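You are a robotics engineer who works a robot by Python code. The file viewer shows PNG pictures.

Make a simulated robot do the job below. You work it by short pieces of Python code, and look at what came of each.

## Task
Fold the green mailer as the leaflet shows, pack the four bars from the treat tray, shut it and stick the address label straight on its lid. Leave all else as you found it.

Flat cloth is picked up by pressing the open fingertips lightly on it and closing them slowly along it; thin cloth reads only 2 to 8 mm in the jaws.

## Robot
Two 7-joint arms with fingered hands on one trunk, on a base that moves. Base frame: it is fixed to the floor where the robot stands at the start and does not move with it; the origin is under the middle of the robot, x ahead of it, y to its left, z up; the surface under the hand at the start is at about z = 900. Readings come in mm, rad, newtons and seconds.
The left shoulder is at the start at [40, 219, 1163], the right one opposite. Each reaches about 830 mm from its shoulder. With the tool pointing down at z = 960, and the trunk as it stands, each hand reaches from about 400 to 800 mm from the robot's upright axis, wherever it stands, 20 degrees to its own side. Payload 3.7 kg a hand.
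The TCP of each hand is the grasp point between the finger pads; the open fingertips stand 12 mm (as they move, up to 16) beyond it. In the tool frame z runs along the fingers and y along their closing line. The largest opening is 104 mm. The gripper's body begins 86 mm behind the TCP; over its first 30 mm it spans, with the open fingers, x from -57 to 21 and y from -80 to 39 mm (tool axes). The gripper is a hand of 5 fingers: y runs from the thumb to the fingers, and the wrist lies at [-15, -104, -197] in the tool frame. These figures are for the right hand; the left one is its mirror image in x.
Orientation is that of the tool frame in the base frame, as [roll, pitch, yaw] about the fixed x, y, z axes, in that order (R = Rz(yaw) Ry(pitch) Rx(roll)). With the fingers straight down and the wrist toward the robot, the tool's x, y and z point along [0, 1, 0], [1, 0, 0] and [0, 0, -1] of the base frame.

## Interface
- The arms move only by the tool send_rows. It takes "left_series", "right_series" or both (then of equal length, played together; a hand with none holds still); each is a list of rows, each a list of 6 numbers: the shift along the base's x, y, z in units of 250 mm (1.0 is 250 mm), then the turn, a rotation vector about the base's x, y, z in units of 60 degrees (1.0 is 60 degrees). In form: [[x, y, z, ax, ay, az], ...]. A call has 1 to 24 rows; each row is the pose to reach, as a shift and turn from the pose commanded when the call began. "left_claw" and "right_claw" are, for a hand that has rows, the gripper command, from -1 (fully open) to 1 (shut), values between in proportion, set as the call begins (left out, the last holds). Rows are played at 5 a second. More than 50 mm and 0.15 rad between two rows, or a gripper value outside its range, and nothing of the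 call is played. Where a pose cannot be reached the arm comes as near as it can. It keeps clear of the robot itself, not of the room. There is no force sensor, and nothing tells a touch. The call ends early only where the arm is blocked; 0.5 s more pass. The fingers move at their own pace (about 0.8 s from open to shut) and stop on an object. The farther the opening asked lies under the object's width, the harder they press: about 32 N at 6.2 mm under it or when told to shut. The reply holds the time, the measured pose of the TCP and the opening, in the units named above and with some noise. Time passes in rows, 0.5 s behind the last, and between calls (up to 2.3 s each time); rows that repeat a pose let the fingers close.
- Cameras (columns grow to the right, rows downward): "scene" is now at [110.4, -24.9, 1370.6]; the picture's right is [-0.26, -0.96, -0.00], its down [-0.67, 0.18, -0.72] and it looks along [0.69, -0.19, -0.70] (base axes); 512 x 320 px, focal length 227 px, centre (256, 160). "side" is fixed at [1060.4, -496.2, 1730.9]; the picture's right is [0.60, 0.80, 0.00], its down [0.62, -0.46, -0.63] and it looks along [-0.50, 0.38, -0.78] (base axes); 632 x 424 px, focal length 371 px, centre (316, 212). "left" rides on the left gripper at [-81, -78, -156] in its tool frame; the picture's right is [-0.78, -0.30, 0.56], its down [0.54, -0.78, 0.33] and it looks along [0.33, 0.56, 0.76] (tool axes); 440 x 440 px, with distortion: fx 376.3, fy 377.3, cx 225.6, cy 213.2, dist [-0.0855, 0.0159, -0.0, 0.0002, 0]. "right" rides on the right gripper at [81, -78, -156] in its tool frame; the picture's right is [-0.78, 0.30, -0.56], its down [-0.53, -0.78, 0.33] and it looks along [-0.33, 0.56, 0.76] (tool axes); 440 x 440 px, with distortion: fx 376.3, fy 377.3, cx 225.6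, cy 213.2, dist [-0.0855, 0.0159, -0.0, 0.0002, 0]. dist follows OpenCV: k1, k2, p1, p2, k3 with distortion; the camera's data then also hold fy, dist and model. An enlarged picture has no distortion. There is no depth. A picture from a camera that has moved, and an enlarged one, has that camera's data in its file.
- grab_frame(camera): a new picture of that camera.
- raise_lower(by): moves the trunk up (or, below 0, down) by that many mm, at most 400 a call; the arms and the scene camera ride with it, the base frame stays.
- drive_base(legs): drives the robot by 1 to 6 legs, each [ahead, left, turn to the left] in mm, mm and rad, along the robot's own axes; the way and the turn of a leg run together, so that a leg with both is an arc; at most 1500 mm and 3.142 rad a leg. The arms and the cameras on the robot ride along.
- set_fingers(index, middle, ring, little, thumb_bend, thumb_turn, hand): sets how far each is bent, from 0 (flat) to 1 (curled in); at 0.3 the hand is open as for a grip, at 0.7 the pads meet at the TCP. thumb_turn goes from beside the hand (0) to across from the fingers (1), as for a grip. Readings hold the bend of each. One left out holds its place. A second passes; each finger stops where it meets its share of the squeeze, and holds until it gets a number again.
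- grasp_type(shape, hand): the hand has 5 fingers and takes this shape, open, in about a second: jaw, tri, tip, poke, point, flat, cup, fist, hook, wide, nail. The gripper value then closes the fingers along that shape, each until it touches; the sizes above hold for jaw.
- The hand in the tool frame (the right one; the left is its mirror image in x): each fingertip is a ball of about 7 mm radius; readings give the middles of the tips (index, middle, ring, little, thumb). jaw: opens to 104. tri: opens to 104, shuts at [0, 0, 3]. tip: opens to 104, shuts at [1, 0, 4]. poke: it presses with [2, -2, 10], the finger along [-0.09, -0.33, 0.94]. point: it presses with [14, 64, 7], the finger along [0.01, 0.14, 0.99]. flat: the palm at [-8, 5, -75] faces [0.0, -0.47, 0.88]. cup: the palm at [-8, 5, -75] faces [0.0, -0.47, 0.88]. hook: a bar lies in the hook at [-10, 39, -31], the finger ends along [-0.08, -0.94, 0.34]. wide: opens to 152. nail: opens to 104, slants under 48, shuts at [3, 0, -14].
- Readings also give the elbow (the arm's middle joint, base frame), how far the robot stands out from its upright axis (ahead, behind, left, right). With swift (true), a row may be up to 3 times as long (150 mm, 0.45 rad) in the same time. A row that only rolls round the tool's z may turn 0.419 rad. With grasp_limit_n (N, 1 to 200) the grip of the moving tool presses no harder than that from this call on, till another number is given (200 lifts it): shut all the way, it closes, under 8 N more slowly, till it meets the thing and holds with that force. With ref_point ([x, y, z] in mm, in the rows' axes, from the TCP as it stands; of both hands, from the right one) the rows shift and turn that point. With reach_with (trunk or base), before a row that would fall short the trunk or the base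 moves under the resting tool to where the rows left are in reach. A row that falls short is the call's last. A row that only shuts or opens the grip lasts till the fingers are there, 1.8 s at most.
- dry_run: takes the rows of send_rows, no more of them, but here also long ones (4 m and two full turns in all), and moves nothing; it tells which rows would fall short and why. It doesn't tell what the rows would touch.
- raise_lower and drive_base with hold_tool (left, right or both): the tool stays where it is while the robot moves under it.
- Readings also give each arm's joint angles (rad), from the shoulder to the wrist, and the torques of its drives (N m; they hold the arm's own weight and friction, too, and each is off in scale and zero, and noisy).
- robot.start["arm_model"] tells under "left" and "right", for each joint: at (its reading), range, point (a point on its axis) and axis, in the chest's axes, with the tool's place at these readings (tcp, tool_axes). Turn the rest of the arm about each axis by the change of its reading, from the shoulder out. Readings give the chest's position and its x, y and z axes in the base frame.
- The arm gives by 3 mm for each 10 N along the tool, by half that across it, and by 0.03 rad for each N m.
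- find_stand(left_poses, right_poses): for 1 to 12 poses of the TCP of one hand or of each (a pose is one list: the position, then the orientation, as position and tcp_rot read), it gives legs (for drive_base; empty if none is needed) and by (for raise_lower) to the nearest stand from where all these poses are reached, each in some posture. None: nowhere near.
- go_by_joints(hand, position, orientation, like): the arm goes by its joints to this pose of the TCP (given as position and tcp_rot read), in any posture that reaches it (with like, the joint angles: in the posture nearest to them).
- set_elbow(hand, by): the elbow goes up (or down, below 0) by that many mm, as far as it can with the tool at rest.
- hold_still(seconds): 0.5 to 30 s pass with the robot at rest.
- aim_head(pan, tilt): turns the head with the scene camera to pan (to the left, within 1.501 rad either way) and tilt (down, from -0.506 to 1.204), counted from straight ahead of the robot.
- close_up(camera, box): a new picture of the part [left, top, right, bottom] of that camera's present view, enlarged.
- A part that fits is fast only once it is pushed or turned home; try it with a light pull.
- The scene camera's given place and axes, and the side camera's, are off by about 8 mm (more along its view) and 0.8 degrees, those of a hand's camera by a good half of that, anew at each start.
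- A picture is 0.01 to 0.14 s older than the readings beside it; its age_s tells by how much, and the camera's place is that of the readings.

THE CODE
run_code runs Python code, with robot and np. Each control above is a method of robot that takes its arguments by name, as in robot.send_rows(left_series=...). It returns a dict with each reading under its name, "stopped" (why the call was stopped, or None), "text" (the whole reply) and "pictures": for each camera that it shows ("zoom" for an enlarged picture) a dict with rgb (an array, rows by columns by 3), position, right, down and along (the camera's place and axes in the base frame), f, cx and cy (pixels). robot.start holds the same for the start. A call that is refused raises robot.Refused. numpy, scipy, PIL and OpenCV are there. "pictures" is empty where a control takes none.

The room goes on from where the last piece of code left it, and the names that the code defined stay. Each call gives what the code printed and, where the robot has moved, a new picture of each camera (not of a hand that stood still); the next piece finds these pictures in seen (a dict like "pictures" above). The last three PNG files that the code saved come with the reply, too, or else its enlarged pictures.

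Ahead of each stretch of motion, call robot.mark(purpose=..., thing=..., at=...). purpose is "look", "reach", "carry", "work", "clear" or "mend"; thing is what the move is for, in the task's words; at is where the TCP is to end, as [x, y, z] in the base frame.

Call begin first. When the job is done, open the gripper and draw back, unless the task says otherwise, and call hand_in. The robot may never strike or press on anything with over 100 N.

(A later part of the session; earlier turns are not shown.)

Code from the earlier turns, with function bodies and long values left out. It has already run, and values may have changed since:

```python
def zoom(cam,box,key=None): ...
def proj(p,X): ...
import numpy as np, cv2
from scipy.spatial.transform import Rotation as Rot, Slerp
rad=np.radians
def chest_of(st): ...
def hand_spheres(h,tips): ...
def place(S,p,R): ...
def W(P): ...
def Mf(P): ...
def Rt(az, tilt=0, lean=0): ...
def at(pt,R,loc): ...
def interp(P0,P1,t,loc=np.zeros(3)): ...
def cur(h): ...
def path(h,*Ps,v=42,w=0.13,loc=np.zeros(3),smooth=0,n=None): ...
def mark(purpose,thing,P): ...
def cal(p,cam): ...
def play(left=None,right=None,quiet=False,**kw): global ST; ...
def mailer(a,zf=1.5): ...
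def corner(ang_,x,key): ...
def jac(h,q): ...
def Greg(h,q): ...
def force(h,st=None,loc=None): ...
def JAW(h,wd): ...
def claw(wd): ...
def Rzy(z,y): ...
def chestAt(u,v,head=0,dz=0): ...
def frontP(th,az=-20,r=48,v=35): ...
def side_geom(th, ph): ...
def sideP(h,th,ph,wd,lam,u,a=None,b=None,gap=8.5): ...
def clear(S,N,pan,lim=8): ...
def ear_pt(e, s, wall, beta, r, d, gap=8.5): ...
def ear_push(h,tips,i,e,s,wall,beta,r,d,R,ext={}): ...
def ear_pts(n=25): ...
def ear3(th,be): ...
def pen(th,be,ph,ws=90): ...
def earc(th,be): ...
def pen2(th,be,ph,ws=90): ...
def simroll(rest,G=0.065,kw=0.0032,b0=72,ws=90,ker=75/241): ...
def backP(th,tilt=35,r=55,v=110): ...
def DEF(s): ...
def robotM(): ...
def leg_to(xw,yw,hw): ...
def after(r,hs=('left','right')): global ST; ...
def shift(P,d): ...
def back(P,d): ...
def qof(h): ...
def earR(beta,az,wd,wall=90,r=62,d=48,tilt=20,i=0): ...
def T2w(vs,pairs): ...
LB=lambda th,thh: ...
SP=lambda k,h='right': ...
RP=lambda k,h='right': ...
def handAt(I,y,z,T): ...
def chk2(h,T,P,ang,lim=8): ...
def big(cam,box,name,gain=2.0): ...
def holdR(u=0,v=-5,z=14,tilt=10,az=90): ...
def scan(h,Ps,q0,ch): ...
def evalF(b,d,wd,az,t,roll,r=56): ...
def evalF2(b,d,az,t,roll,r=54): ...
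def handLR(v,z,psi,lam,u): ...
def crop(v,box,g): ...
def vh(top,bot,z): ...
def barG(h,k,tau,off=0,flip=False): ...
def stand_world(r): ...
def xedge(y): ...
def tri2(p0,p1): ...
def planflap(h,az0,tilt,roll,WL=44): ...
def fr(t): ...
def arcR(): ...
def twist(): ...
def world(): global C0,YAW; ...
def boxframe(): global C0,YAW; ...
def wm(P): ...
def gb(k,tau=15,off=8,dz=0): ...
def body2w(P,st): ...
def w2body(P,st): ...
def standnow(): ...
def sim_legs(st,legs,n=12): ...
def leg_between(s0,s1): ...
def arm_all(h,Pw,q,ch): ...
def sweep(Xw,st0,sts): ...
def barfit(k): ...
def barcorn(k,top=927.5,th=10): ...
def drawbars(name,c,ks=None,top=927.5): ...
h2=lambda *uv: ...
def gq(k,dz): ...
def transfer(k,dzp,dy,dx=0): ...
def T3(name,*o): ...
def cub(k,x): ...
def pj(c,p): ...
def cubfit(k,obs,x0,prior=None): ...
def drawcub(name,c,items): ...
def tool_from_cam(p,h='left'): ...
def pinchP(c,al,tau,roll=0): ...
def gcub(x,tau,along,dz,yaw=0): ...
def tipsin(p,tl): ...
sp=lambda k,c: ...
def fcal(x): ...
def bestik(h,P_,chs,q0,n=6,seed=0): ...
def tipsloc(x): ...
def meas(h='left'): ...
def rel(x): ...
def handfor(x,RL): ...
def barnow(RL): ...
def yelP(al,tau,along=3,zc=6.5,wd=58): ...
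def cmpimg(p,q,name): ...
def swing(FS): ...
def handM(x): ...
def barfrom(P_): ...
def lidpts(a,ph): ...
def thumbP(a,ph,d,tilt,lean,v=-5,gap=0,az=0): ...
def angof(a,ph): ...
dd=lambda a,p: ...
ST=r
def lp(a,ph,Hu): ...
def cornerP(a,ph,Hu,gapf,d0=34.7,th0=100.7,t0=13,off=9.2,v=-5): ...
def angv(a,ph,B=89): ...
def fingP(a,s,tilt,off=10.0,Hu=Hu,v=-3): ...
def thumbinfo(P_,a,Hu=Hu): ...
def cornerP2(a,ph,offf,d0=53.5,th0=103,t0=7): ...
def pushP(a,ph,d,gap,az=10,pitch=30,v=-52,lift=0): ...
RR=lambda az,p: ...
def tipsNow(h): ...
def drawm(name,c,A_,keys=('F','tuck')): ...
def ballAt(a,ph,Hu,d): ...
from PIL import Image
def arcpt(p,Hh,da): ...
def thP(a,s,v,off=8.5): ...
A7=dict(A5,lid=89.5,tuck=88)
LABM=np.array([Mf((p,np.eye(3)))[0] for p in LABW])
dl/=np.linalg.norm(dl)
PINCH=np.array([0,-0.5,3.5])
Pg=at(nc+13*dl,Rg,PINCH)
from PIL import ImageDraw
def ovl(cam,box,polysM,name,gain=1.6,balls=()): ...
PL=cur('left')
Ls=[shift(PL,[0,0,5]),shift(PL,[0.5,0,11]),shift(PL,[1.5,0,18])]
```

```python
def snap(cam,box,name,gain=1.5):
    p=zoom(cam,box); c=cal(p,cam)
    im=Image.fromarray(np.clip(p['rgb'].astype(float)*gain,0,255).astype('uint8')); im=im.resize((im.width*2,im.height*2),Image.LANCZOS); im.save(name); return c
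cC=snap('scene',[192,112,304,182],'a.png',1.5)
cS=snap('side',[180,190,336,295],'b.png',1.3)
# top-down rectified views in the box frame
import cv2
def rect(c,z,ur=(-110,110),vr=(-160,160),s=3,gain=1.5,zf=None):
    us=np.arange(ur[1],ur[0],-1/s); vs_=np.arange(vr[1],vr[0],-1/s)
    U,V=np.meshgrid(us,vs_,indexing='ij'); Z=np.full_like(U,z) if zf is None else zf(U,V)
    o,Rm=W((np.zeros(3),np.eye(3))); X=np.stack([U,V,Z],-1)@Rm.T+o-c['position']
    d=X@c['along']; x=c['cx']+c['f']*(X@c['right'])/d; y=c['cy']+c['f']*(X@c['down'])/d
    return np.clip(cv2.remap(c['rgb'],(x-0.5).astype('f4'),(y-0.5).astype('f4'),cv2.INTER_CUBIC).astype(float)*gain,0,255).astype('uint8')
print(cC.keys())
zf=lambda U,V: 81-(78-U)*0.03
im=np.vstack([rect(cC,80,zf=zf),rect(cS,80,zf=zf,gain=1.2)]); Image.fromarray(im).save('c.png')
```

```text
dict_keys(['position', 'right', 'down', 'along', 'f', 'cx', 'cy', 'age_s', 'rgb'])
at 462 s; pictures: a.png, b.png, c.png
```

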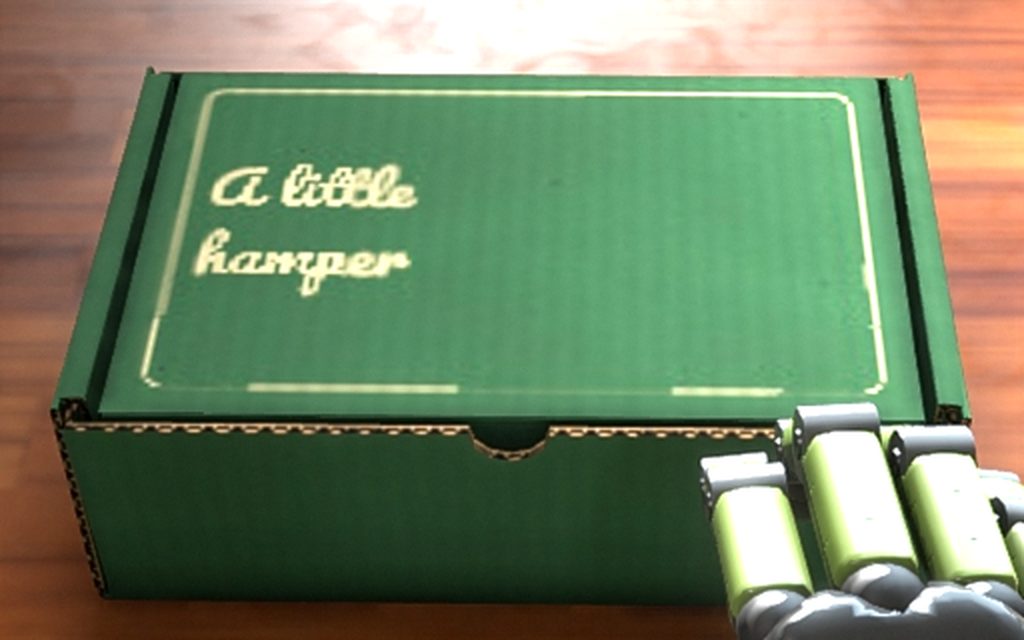

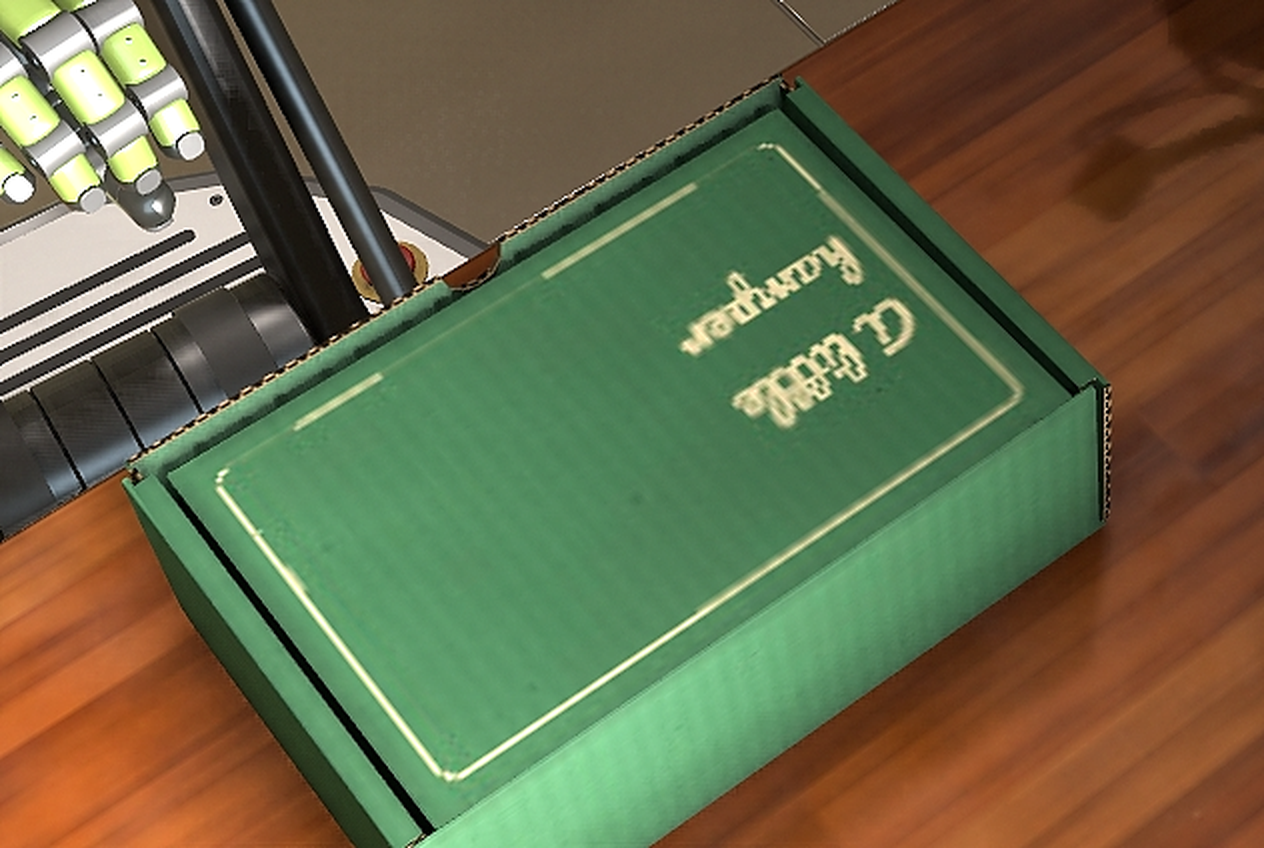

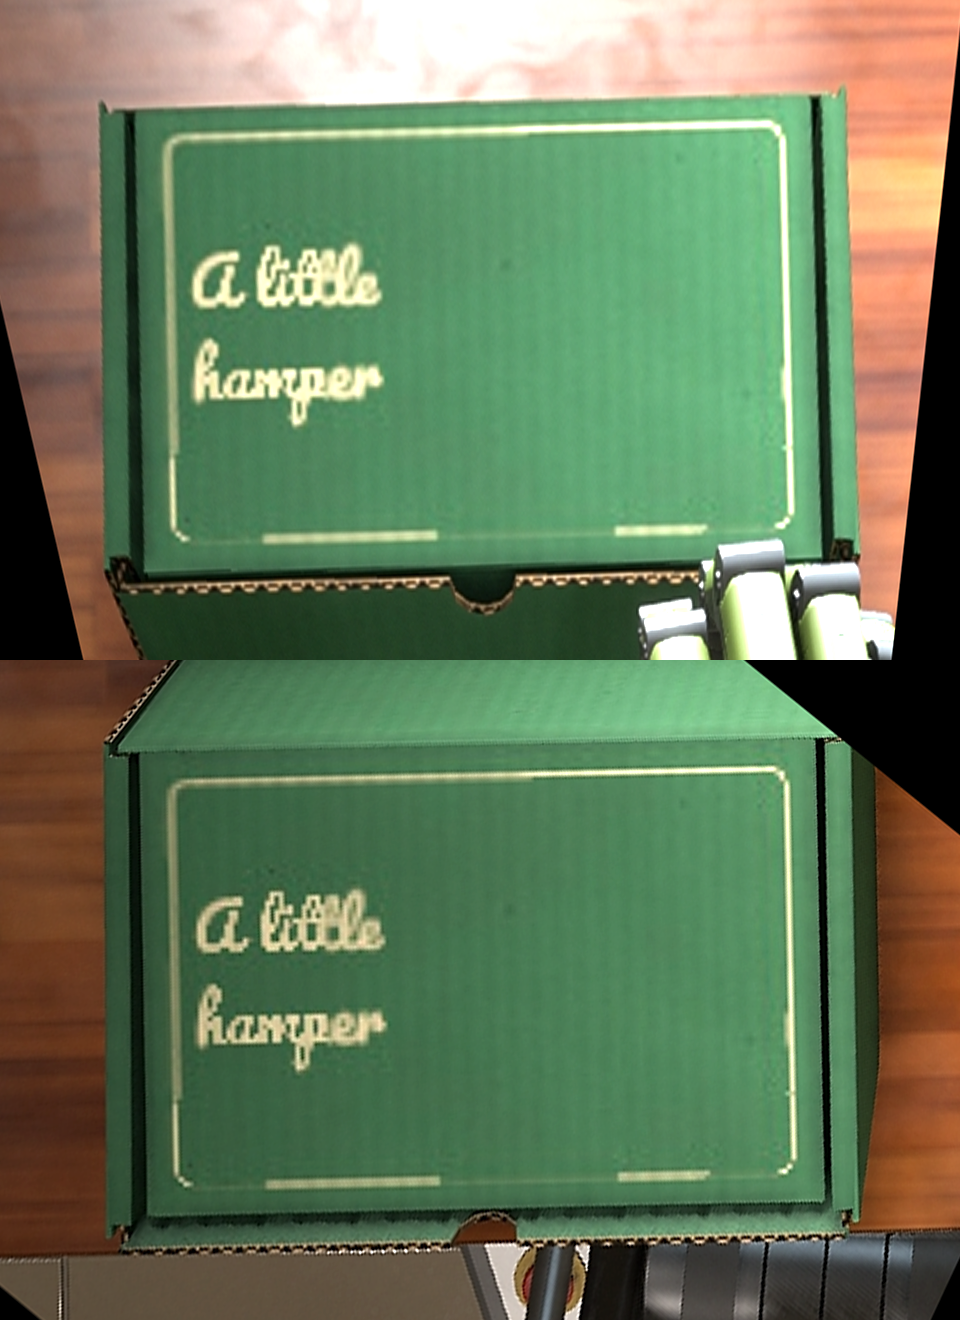

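```python
LIDC=np.array([3,0.]); LAZ=1.25
zl=lambda u: 79.0-(80-u)*0.03
PL=cur('left'); PR=cur('right')
Phov=at(np.array([-42,-20,178.]),RR(LAZ,24),PINCH)
wayL=[shift(PL,[0,-4,40]),shift(PL,[-22,-40,85]),(np.array([30,150,190.]),RR(LAZ,25)),Phov]
LsC=path('left',*wayL,v=42,smooth=1); n=len(LsC); print(n)
s,qs=scan('left',LsC,qof('left'),chest_of(ST)); print(s,qs[-1].round(2))
for az,tl in [(30,0),(45,0),(60,0),(45,10),(60,10),(75,10)]:
    Pw=(np.array([30,-125,150.]),Rt(az,tl,0))
    wayR=[(PR[0]+[10,-25,50],RR(12,38)),(np.array([-60,-135,165.]),Rt(az*0.7,tl+20,0)),Pw]
    RsC=path('right',*wayR,v=42,smooth=1)
    Pp=[(np.array([u,-19,zl(u)+11]),Pw[1]) for u in (42,3,-35)]
    s,qs=scan('right',RsC+Pp,qof('right'),chest_of(ST)); print(az,tl,len(RsC),s,qs[-3].round(2))
```

```text
11
0.42(j4@8) [ 1.05  0.45 -1.38  2.07 -0.67 -1.58  1.39]
30 0 9 0.09(j4@1) [ 1.5   0.07 -1.35  0.97  1.19 -1.09  0.33]
45 0 10 0.08(j4@1) [ 1.53  0.06 -1.39  0.86  1.47 -1.03 -0.07]
60 0 11 0.08(j4@1) [ 1.55 -0.01 -1.39  0.64  1.73 -1.09 -0.53]
45 10 9 0.09(j4@1) [ 1.52  0.2  -1.47  1.09  1.45 -0.8   0.04]
60 10 10 0.08(j4@1) [ 1.52  0.15 -1.45  0.88  1.83 -0.87 -0.51]
75 10 12 0.06(j3@8) [ 1.71 -0.04 -2.17  0.5  -0.21  1.    1.93]
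at 462 s; pictures: none, as the robot has not moved
```

```python
RP=Rt(45,6,0)
Pw=(np.array([35,-120,140.]),RP)
wayR=[(PR[0]+[25,-28,48],RR(13,40)),(np.array([-55,-135,160.]),Rt(32,26,0)),Pw]
RsC=path('right',*wayR,v=42,smooth=1,n=n); print(len(RsC))
s,qs=scan('right',RsC,qof('right'),chest_of(ST)); print(s)
SR=hand_spheres('right',JAW('right',0)); SL=hand_spheres('left',JAW('left',0))
def hh(Pl,Pr,SL=SL,SR=SR):
    a=place(SL[0],*Pl); b=place(SR[0],*Pr); d=np.linalg.norm(a[:,None,:3]-b[None,:,:3],axis=2)-a[:,None,3]-b[None,:,3]; i,j=np.unravel_index(d.argmin(),d.shape); return '%.0f %s-%s'%(d.min(),SL[1][i],SR[1][j])
for a,b in zip(LsC,RsC): print(a[0].round(0),b[0].round(0),hh(a,b),chk('right',44,b,A7,15),chk('left',0,a,A7,15))
Play=at(np.array([-38,-19,103.]),RR(LAZ,24),PINCH)
print(hh(Play,(np.array([42,-19,89.]),RP)), chk('left',0,Play,A7,15))
```

```text
11
0.11(j4@1)
[124. 340. 134.] [-149.  -82.  121.] 305 cam-idxT [] []
[109. 316. 165.] [-137.  -95.  144.] 289 cam-idx [] []
[ 93. 284. 179.] [-121. -103.  149.] 260 cam-idx [] []
[ 75. 246. 182.] [-105. -111.  152.] 228 cam-idx [] []
[ 57. 208. 185.] [ -89. -119.  154.] 201 cam-idx [] []
[ 40. 170. 188.] [ -73. -126.  157.] 180 cam-idx [] []
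[ 22. 133. 189.] [ -57. -134.  160.] 168 cam-idx [] []
[  5.  94. 187.] [ -34. -132.  155.] 135 cam-cam [] []
[-11.  56. 184.] [ -11. -128.  150.] 113 cam-cam [] []
[-28.  18. 182.] [  12. -124.  145.] 108 idx-idx [] []
[-45. -20. 180.] [  35. -120.  140.] 83 idx-cam [] []
37 idxT-th ['F:th 3', 'lid:th -0', 'tuck:th 2']
at 462 s; pictures: none, as the robot has not moved
```

```python
mark('carry','address label',Phov)
play(left=LsC,right=RsC,right_claw=claw(3))
cC=snap('scene',[170,85,310,172],'a.png',1.5)
cS=snap('side',[180,170,340,290],'b.png',1.3)
cL=snap('left',[150,150,440,440],'c.png',1.8)
```

```text
left tcp [-42.8 -19.5 177.5] dev [ 2.2  0.6 -2.4] rot [0.1 0.  0. ] w 0.0 q [ 1.12  0.48 -1.47  2.08 -0.64 -1.62  1.46] elb [-271.  286.  146.]
   tips [[-36.2, -24.7, 180.3], [-37.2, -7.9, 181.5], [-42.8, 7.3, 179.7], [-53.6, 24.1, 184.6], [-42.5, -19.6, 172.9]] bend [0.7, 0.7, 0.71, 0.72, 0.71, 1.0]
right tcp [  36.  -119.7  139.3] dev [ 1.   0.3 -0.7] rot [ 0.  -0.  -0.1] w 3.0 q [ 1.66  0.41 -1.54  1.18  1.69 -0.92 -0.1 ] elb [-280. -395.  298.]
   tips [[38.3, -108.9, 135.8], [50.3, -120.9, 135.9], [62.4, -131.8, 139.3], [73.4, -142.2, 152.5], [29.6, -125.4, 135.9]] bend [0.69, 0.69, 0.68, 0.69, 0.69, 1.0]
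at 466 s; pictures: scene, right, left, side, a.png, b.png, c.png
```

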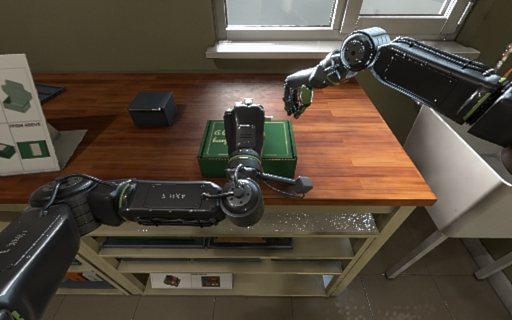

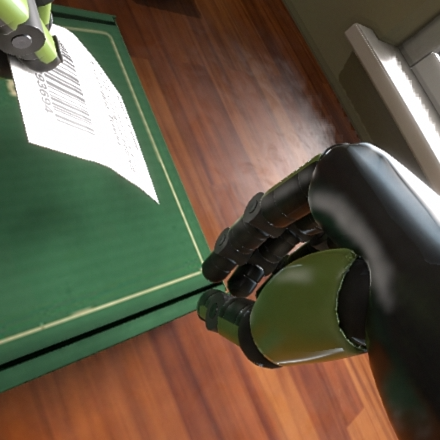

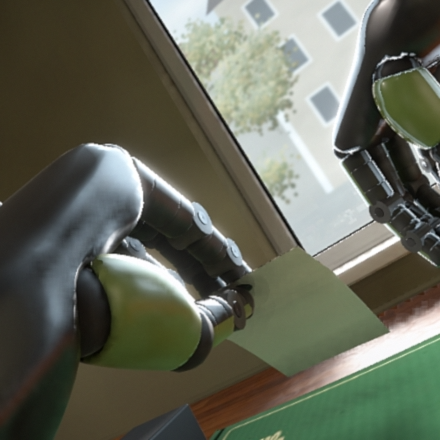

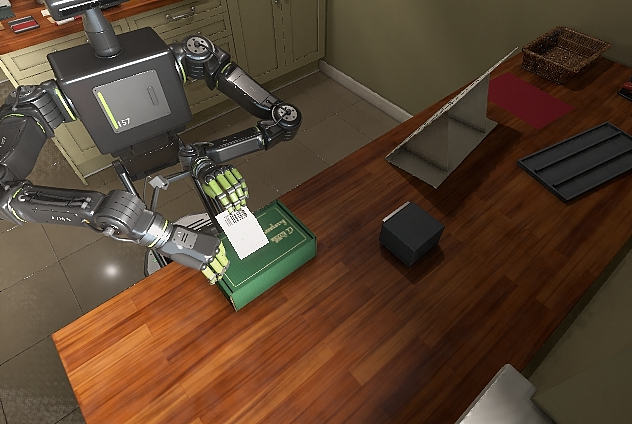

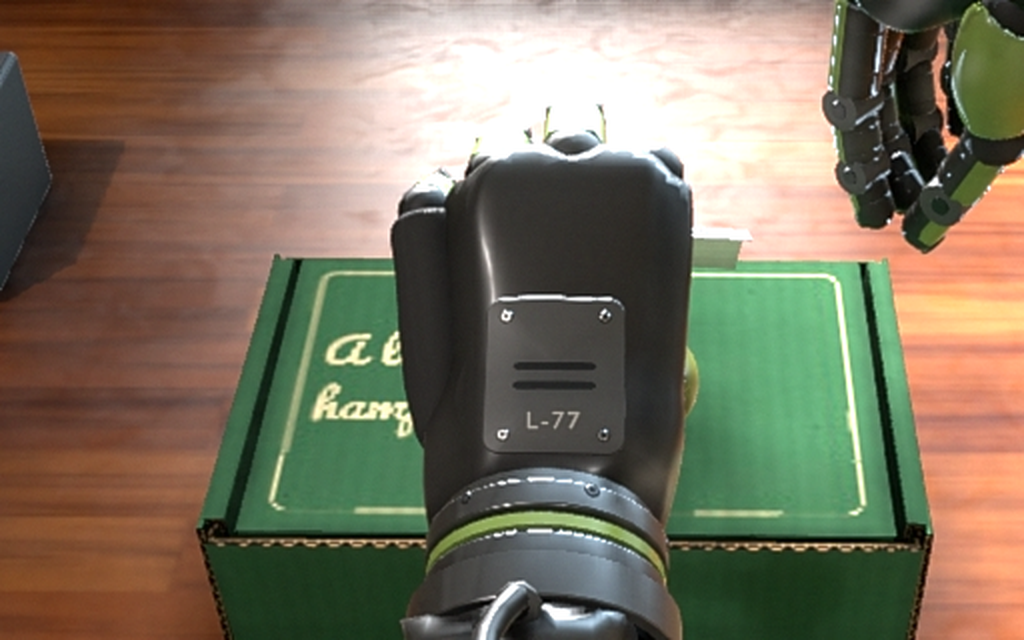

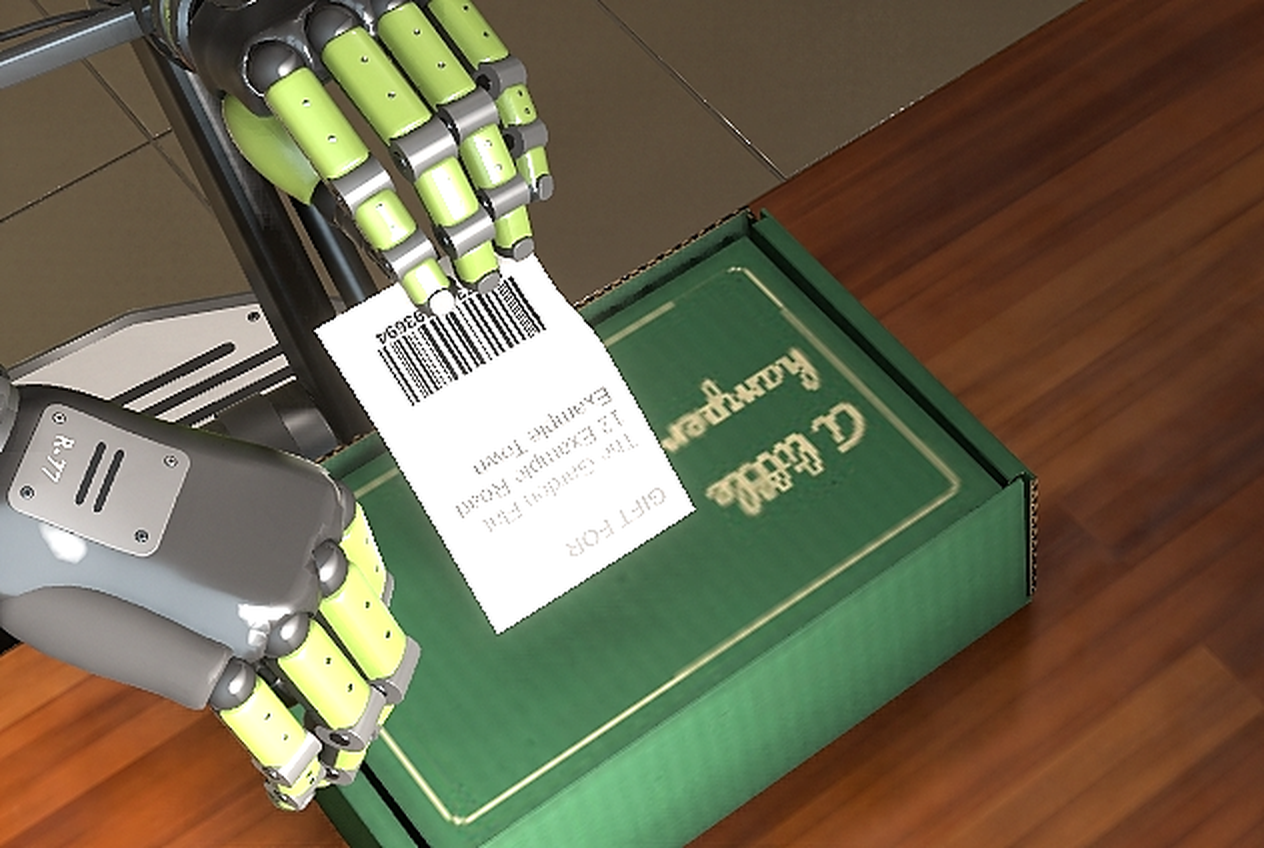

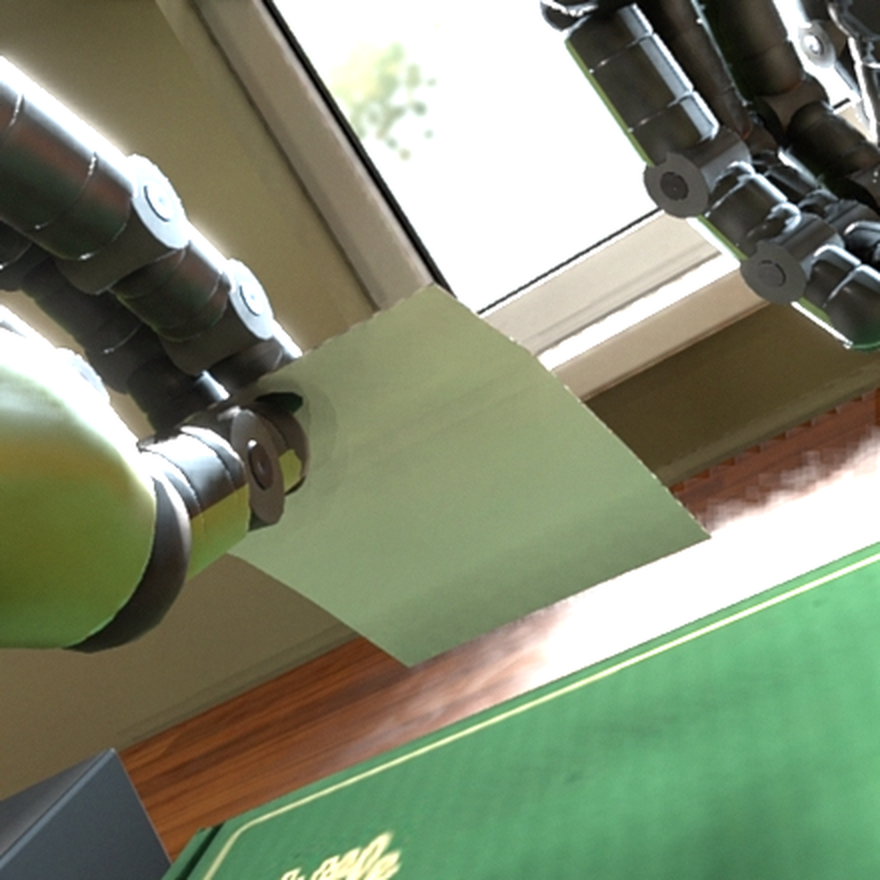

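```python
from scipy.optimize import least_squares
def toM(w): return Mf((np.array(w,float),np.eye(3)))[0]
def toW(m): return W((np.array(m,float),np.eye(3)))[0]
def pp2(c,m): return np.array(proj(c,toW(m)))[:2]*2
def tri2(*obs):
    r=least_squares(lambda x:np.concatenate([pp2(c,x)-np.array(uv) for c,uv in obs]),[0,0,100.]); return r.x.round(1),r.fun.round(1)
print('NR',tri2((cS,(315,329)),(cL,(435,284))))
print('FR',tri2((cS,(497,634)),(cL,(710,537))))
print('FL',tri2((cS,(695,510)),(cL,(411,667))))
print('FR3',tri2((cS,(497,634)),(cL,(710,537)),(cC,(736,267))))
def labpts(x,s1=38.2,s2=76.3):
    R=Rot.from_euler('zyx',[0,0,0]).as_matrix()
    R=(Rot.from_rotvec([0,0,rad(x[3])])*Rot.from_rotvec([0,rad(x[4]),0])*Rot.from_rotvec([rad(x[5]),0,0])).as_matrix()
    d=lambda a: np.array([np.cos(rad(a)),0,-np.sin(rad(a))])
    c=[np.zeros(3),s1*d(0)]; c.append(c[1]+(s2-s1)*d(x[6])); c.append(c[2]+(114.5-s2)*d(x[6]+x[7]))
    out={}
    for k,cc in zip(['N','1','2','F'],c):
        out[k+'L']=x[:3]+R@(cc+[0,38.15,0]); out[k+'R']=x[:3]+R@(cc+[0,-38.15,0])
    return out
obs=[(cS,'NR',(315,329)),(cS,'FR',(497,634)),(cS,'FL',(695,510)),(cS,'1L',(593,330)),(cL,'NR',(435,284)),(cL,'FR',(710,537)),(cL,'FL',(411,667)),(cL,'1R',(527,350))]
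r=least_squares(lambda x:np.concatenate([pp2(c,labpts(x)[k])-np.array(uv) for c,k,uv in obs]+[[x[7]*0.3]]),[-55,-20,185,1,24,0,15,2.]); print(r.x.round(1),r.fun.round(0))
for k,v_ in labpts(r.x).items(): print(k,v_.round(1))
xl=r.x
```

```text
NR (array([-50.3, -61.5, 178.9]), array([-2.2,  3.3, -1.8,  0.3]))
FR (array([ 36. , -60.1, 105.7]), array([-1.2,  1.2, -1. ,  0.4]))
FL (array([ 36.8,  16.2, 107.2]), array([-1.2,  2.1, -1.7,  0.2]))
FR3 (array([ 36.4, -59.8, 105.8]), array([ 0.1,  1.6, -2.4, -0.4,  2.6,  2.6]))
[-47.2 -22.4 179.8  -0.2  28.2   1.2   8.7  21.7] [  4.   7.  -1.   3.  -1.   4.  -3. -12.  -4.   1.   0.   0.   0.   0.   3.  -1.   7.]
NL [-46.7  15.8 180.5]
NR [-47.7 -60.5 179.1]
1L [-13.   15.6 162.4]
1R [-14.  -60.6 161. ]
2L [ 17.4  15.7 139.5]
2R [ 16.4 -60.6 138.1]
FL [ 37.4  16.  106.9]
FR [ 36.4 -60.3 105.5]
at 466 s; pictures: none, as the robot has not moved
```

```python
PL=cur('left')
Fc=np.array([36.4,-22,106.4]); H1=np.array([-14.5,-22.4,161.7])
locF=PL[1].T@(Fc-PL[0]); loc1=PL[1].T@(H1-PL[0])
Rn=Rot.from_rotvec([0,0,rad(1.3)]).as_matrix()@Rot.from_rotvec([-rad(1.0),0,0]).as_matrix()@PL[1]
eu=np.array([np.cos(rad(LAZ)),np.sin(rad(LAZ)),0]); ev=np.array([-eu[1],eu[0],0]); ez=np.array([0,0,1.])
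LC=np.array([3,0,0])-19*ev; Ft=LC+57.25*eu; Ft[2]=zl(60)
print(Ft, np.linalg.norm(Fc-H1), np.degrees(np.arctan2(H1[2]-Fc[2],Fc[0]-H1[0])))
Ptd=at(Ft,Rn,locF)
def arcP(b,rr): return at(Ft-rr*np.cos(rad(b))*eu+rr*np.sin(rad(b))*ez,Rn,loc1)
Lay=[interp(PL,shift(Ptd,[0,0,8]),0.6),shift(Ptd,[0,0,8]),shift(Ptd,[0,0,1]),arcP(42,75.7),arcP(35,76.2),arcP(28,76.5),arcP(21,76.5),arcP(16,76.0),arcP(13,75.6)]
PR=cur('right')
for P_ in Lay: print((P_[0]+P_[1]@PINCH).round(1),chk('left',0,P_,dict(A7,lid=91.3),15),hh(P_,PR))
print(scan('left',Lay,qof('left'),chest_of(ST))[0])
```

```text
[ 60.65 -17.75  78.4 ] 75.16022884478198 47.37247956733263
[-27.5 -17.8 166. ] [] 85 idxT-idx
[-17.8 -16.3 158. ] [] 81 idxT-idx
[-17.8 -16.3 151. ] [] 82 idxT-idx
[-23.1 -16.9 145.3] [] 85 idxT-idx
[-29.3 -17.  138.4] [] 90 idxT-idx
[-34.4 -17.2 130.6] [] 94 idxT-idx
[-38.3 -17.2 122.1] [] 98 idxT-idx
[-39.9 -17.3 115.6] [] 100 idxT-idx
[-40.5 -17.3 111.7] ['F:th 12', 'lid:th 13', 'tuck:th 14'] 101 idxT-idxT
0.43(j6@0)
at 466 s; pictures: none, as the robot has not moved
```

```python
Lay=Lay[:-1]+[arcP(11,75.4)]
mark('carry','address label',Lay[-1])
play(left=Lay)
cS=snap('side',[180,190,336,295],'b.png',1.0)
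cR=snap('right',[0,20,260,280],'a.png',0.9)
cL=snap('left',[150,150,440,440],'c.png',1.8)
```

```text
left tcp [-44.6 -17.7 110. ] dev [-0.7 -0.3 -0.9] rot [0.1 0.  0.2] w 0.0 q [ 1.02  0.46 -1.56  1.97 -0.78 -1.64  1.59] elb [-284.  280.  108.]
   tips [[-37.9, -22.7, 112.9], [-39.4, -5.9, 113.8], [-45.4, 9.1, 111.8], [-56.6, 25.6, 116.4], [-44.4, -17.9, 105.4]] bend [0.7, 0.7, 0.71, 0.72, 0.71, 1.0]
at 468 s; pictures: scene, left, side, b.png, a.png, c.png
```

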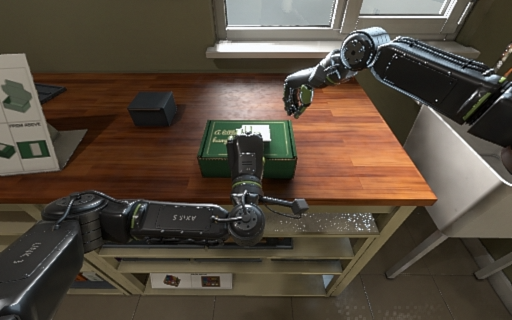

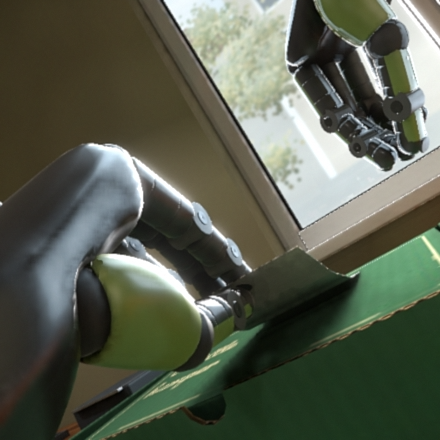

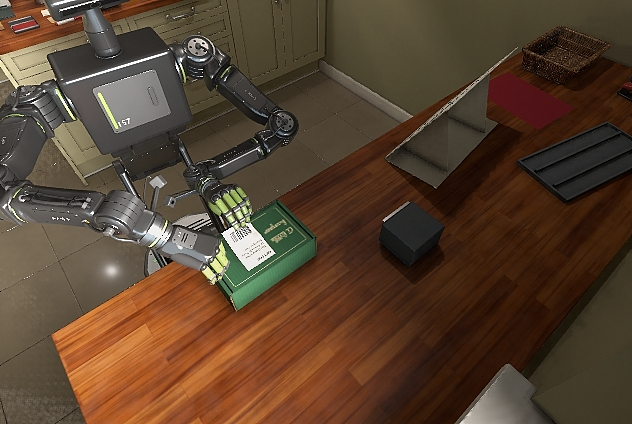

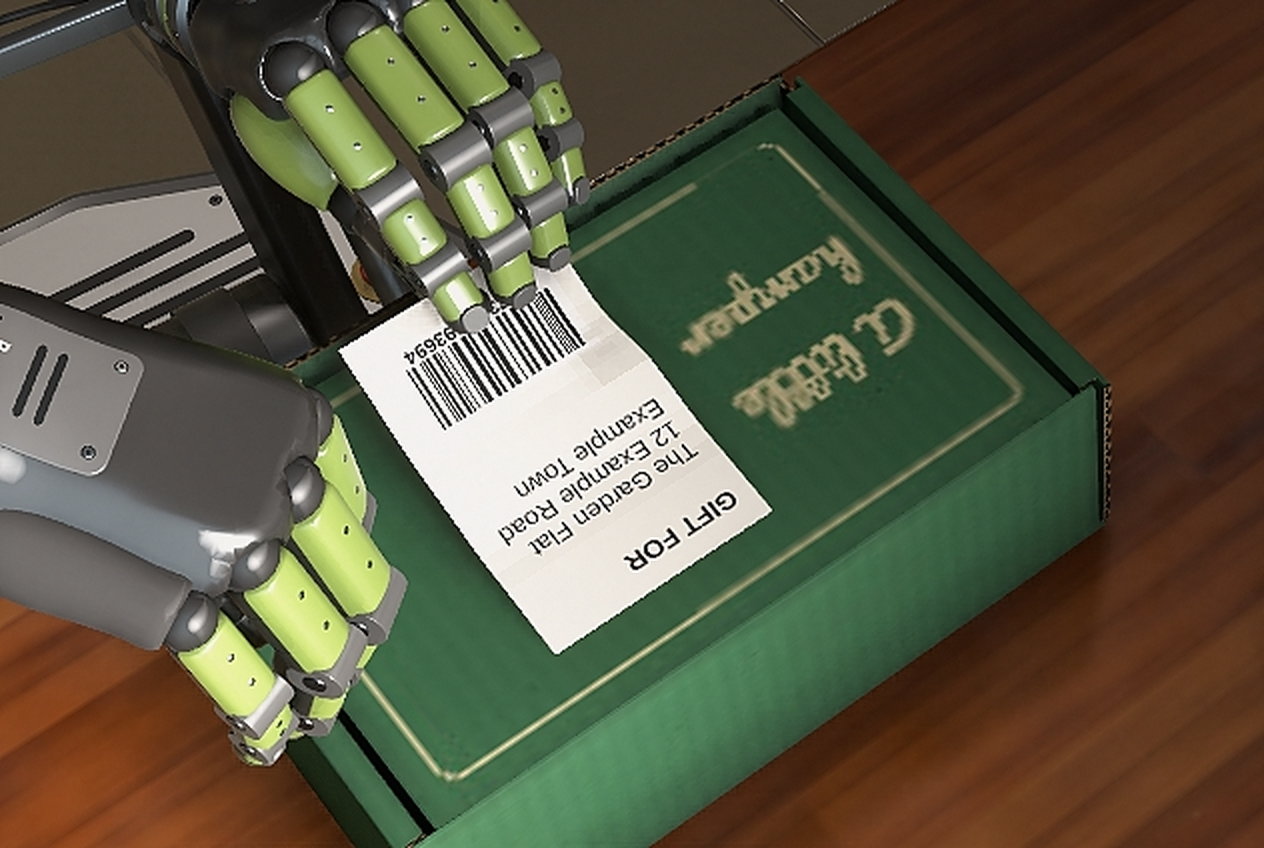

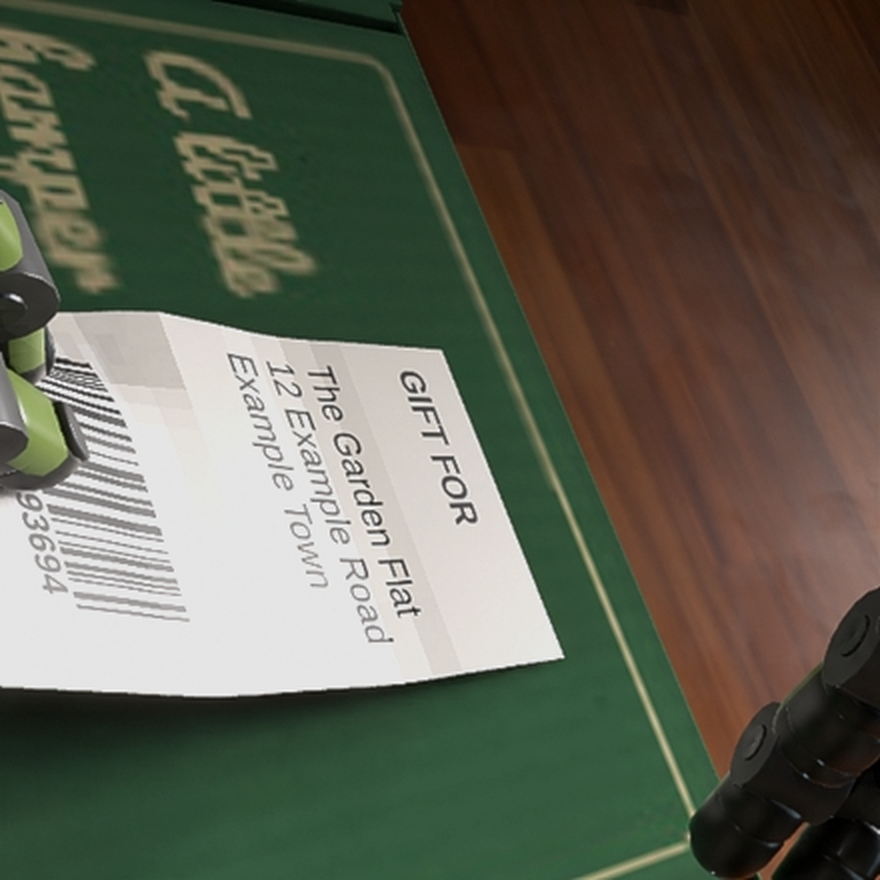

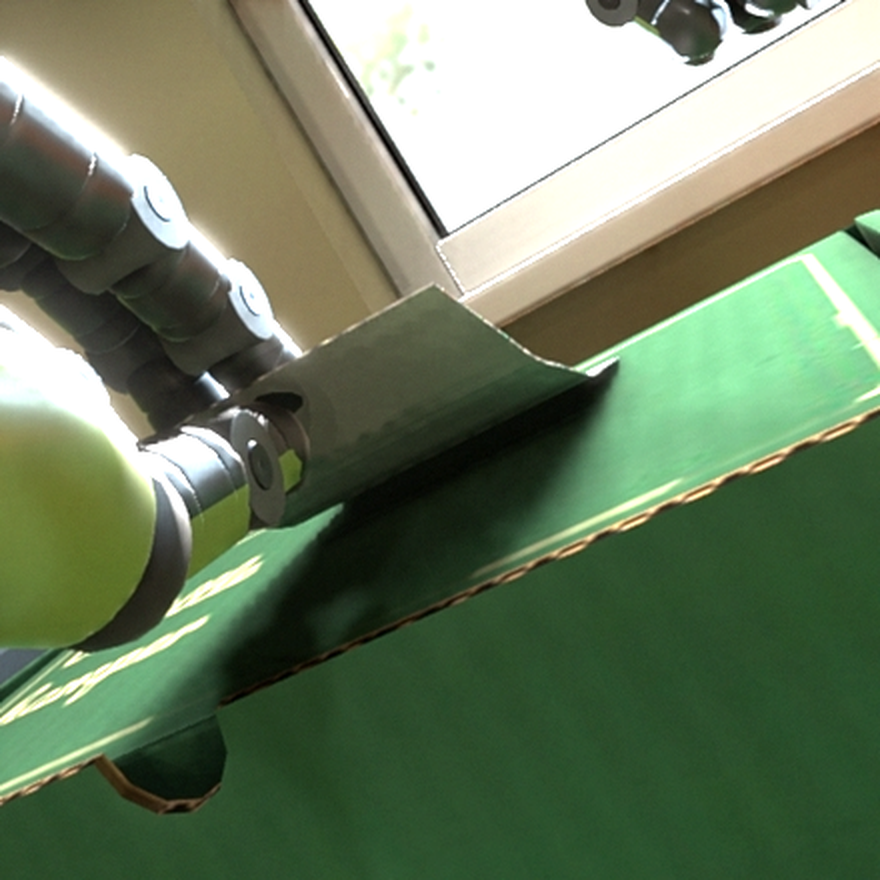

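```python
def onlid(c,uv):
    r=least_squares(lambda x:pp2(c,[x[0],x[1],zl(x[0])])-np.array(uv),[0,0.]); return r.x
a=onlid(cS,(556,655)); b=onlid(cS,(773,511)); print(a.round(1),b.round(1),'yaw',np.degrees(np.arctan2(a[0]-b[0],b[1]-a[1])),np.linalg.norm(a-b))
f1=onlid(cS,(480,764)); f2=onlid(cS,(1000,412)); print(f1.round(1),f2.round(1),'yaw',np.degrees(np.arctan2(f1[0]-f2[0],f2[1]-f1[1])))
a=onlid(cR,(564,658)); b=onlid(cR,(443,350)); print(a.round(1),b.round(1),'yaw',np.degrees(np.arctan2(a[0]-b[0],b[1]-a[1])),np.linalg.norm(a-b))
f1=onlid(cR,(680,790)); f2=onlid(cR,(397,100)); print(f1.round(1),f2.round(1),'yaw',np.degrees(np.arctan2(f1[0]-f2[0],f2[1]-f1[1])))
cC=snap('scene',[192,112,304,182],'a.png',1.0)
zf=lambda U,V: zl(U)
im=np.vstack([rect(cC,80,zf=zf,gain=1),rect(cS,80,zf=zf,gain=1)]); Image.fromarray(im).save('c.png')
```

```text
[ 56.1 -56.2] [54.6 20. ] yaw 1.1258051122127253 76.28682137598148
[ 72.8 -91.4] [68.5 94. ] yaw 1.3225196657610148
[ 58.8 -57.4] [58.3 20.4] yaw 0.3454623946386286 77.79904060147246
[ 74.3 -91.9] [72.1 93.5] yaw 0.6768758389188089
at 468 s; pictures: a.png, c.png
```

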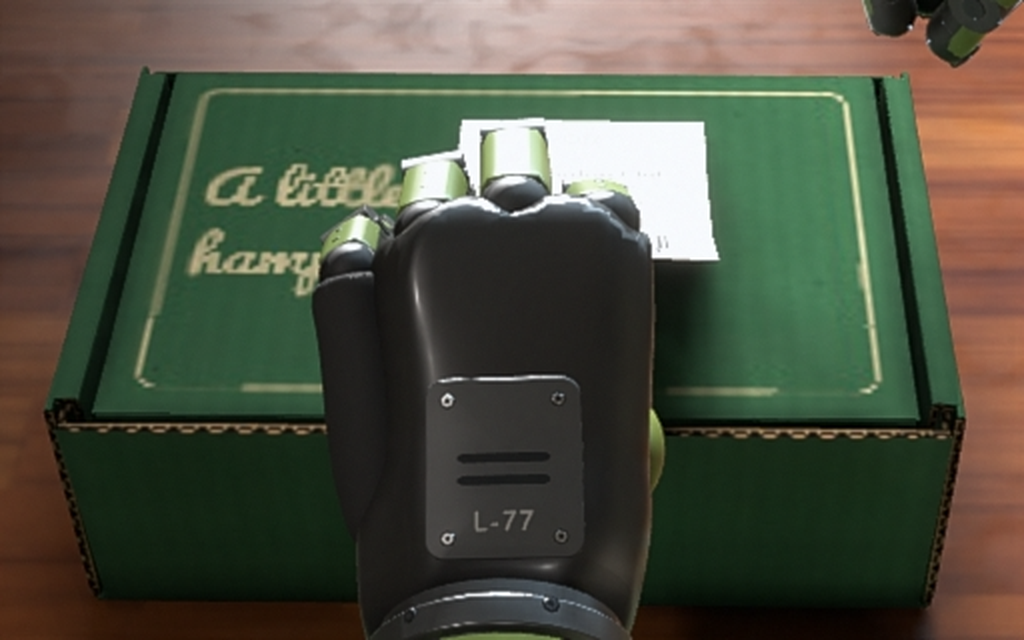

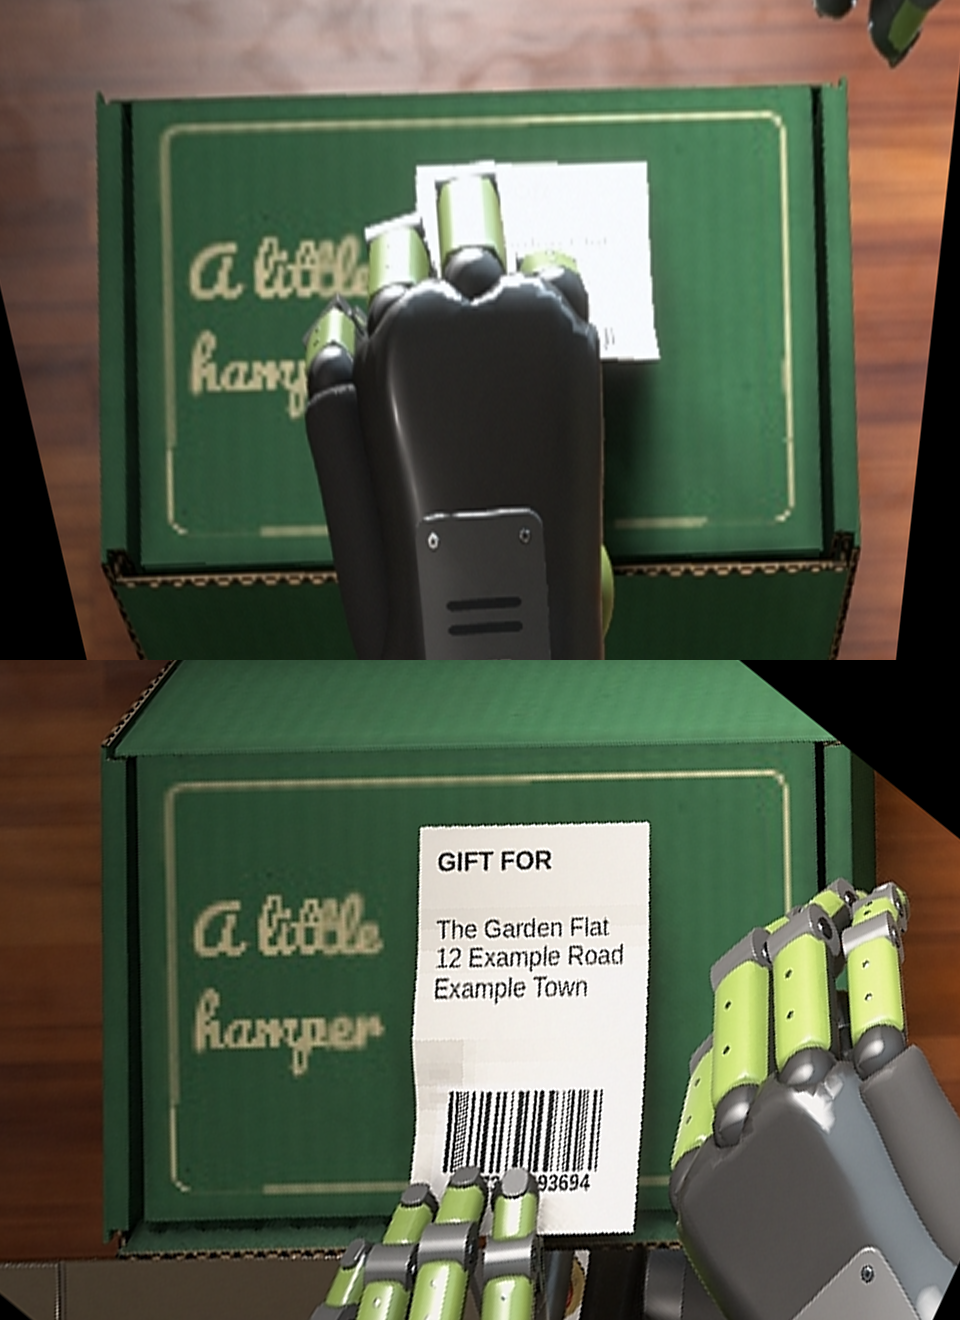

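```python
def snapc(cam,box,name,lo,hi):
    p=zoom(cam,box); g=cv2.GaussianBlur(p['rgb'].astype('f4').mean(2),(0,0),0.8); im=Image.fromarray((np.clip((g-lo)/(hi-lo),0,1)*255).astype('uint8')); im.resize((im.width*2,im.height*2),Image.LANCZOS).save(name); print(np.percentile(g,[50,70,90,99])); return cal(p,cam)
c1=snapc('right',[0,90,180,240],'a.png',190,255)
c2=snapc('side',[215,215,285,280],'b.png',200,255)
c3=snapc('left',[230,235,370,345],'c.png',10,110)
```

```text
[104.39 231.59 254.64 254.93]
[ 66.48 113.63 210.55 238.72]
[ 33.78  58.43  91.61 160.31]
at 468 s; pictures: a.png, b.png, c.png
```

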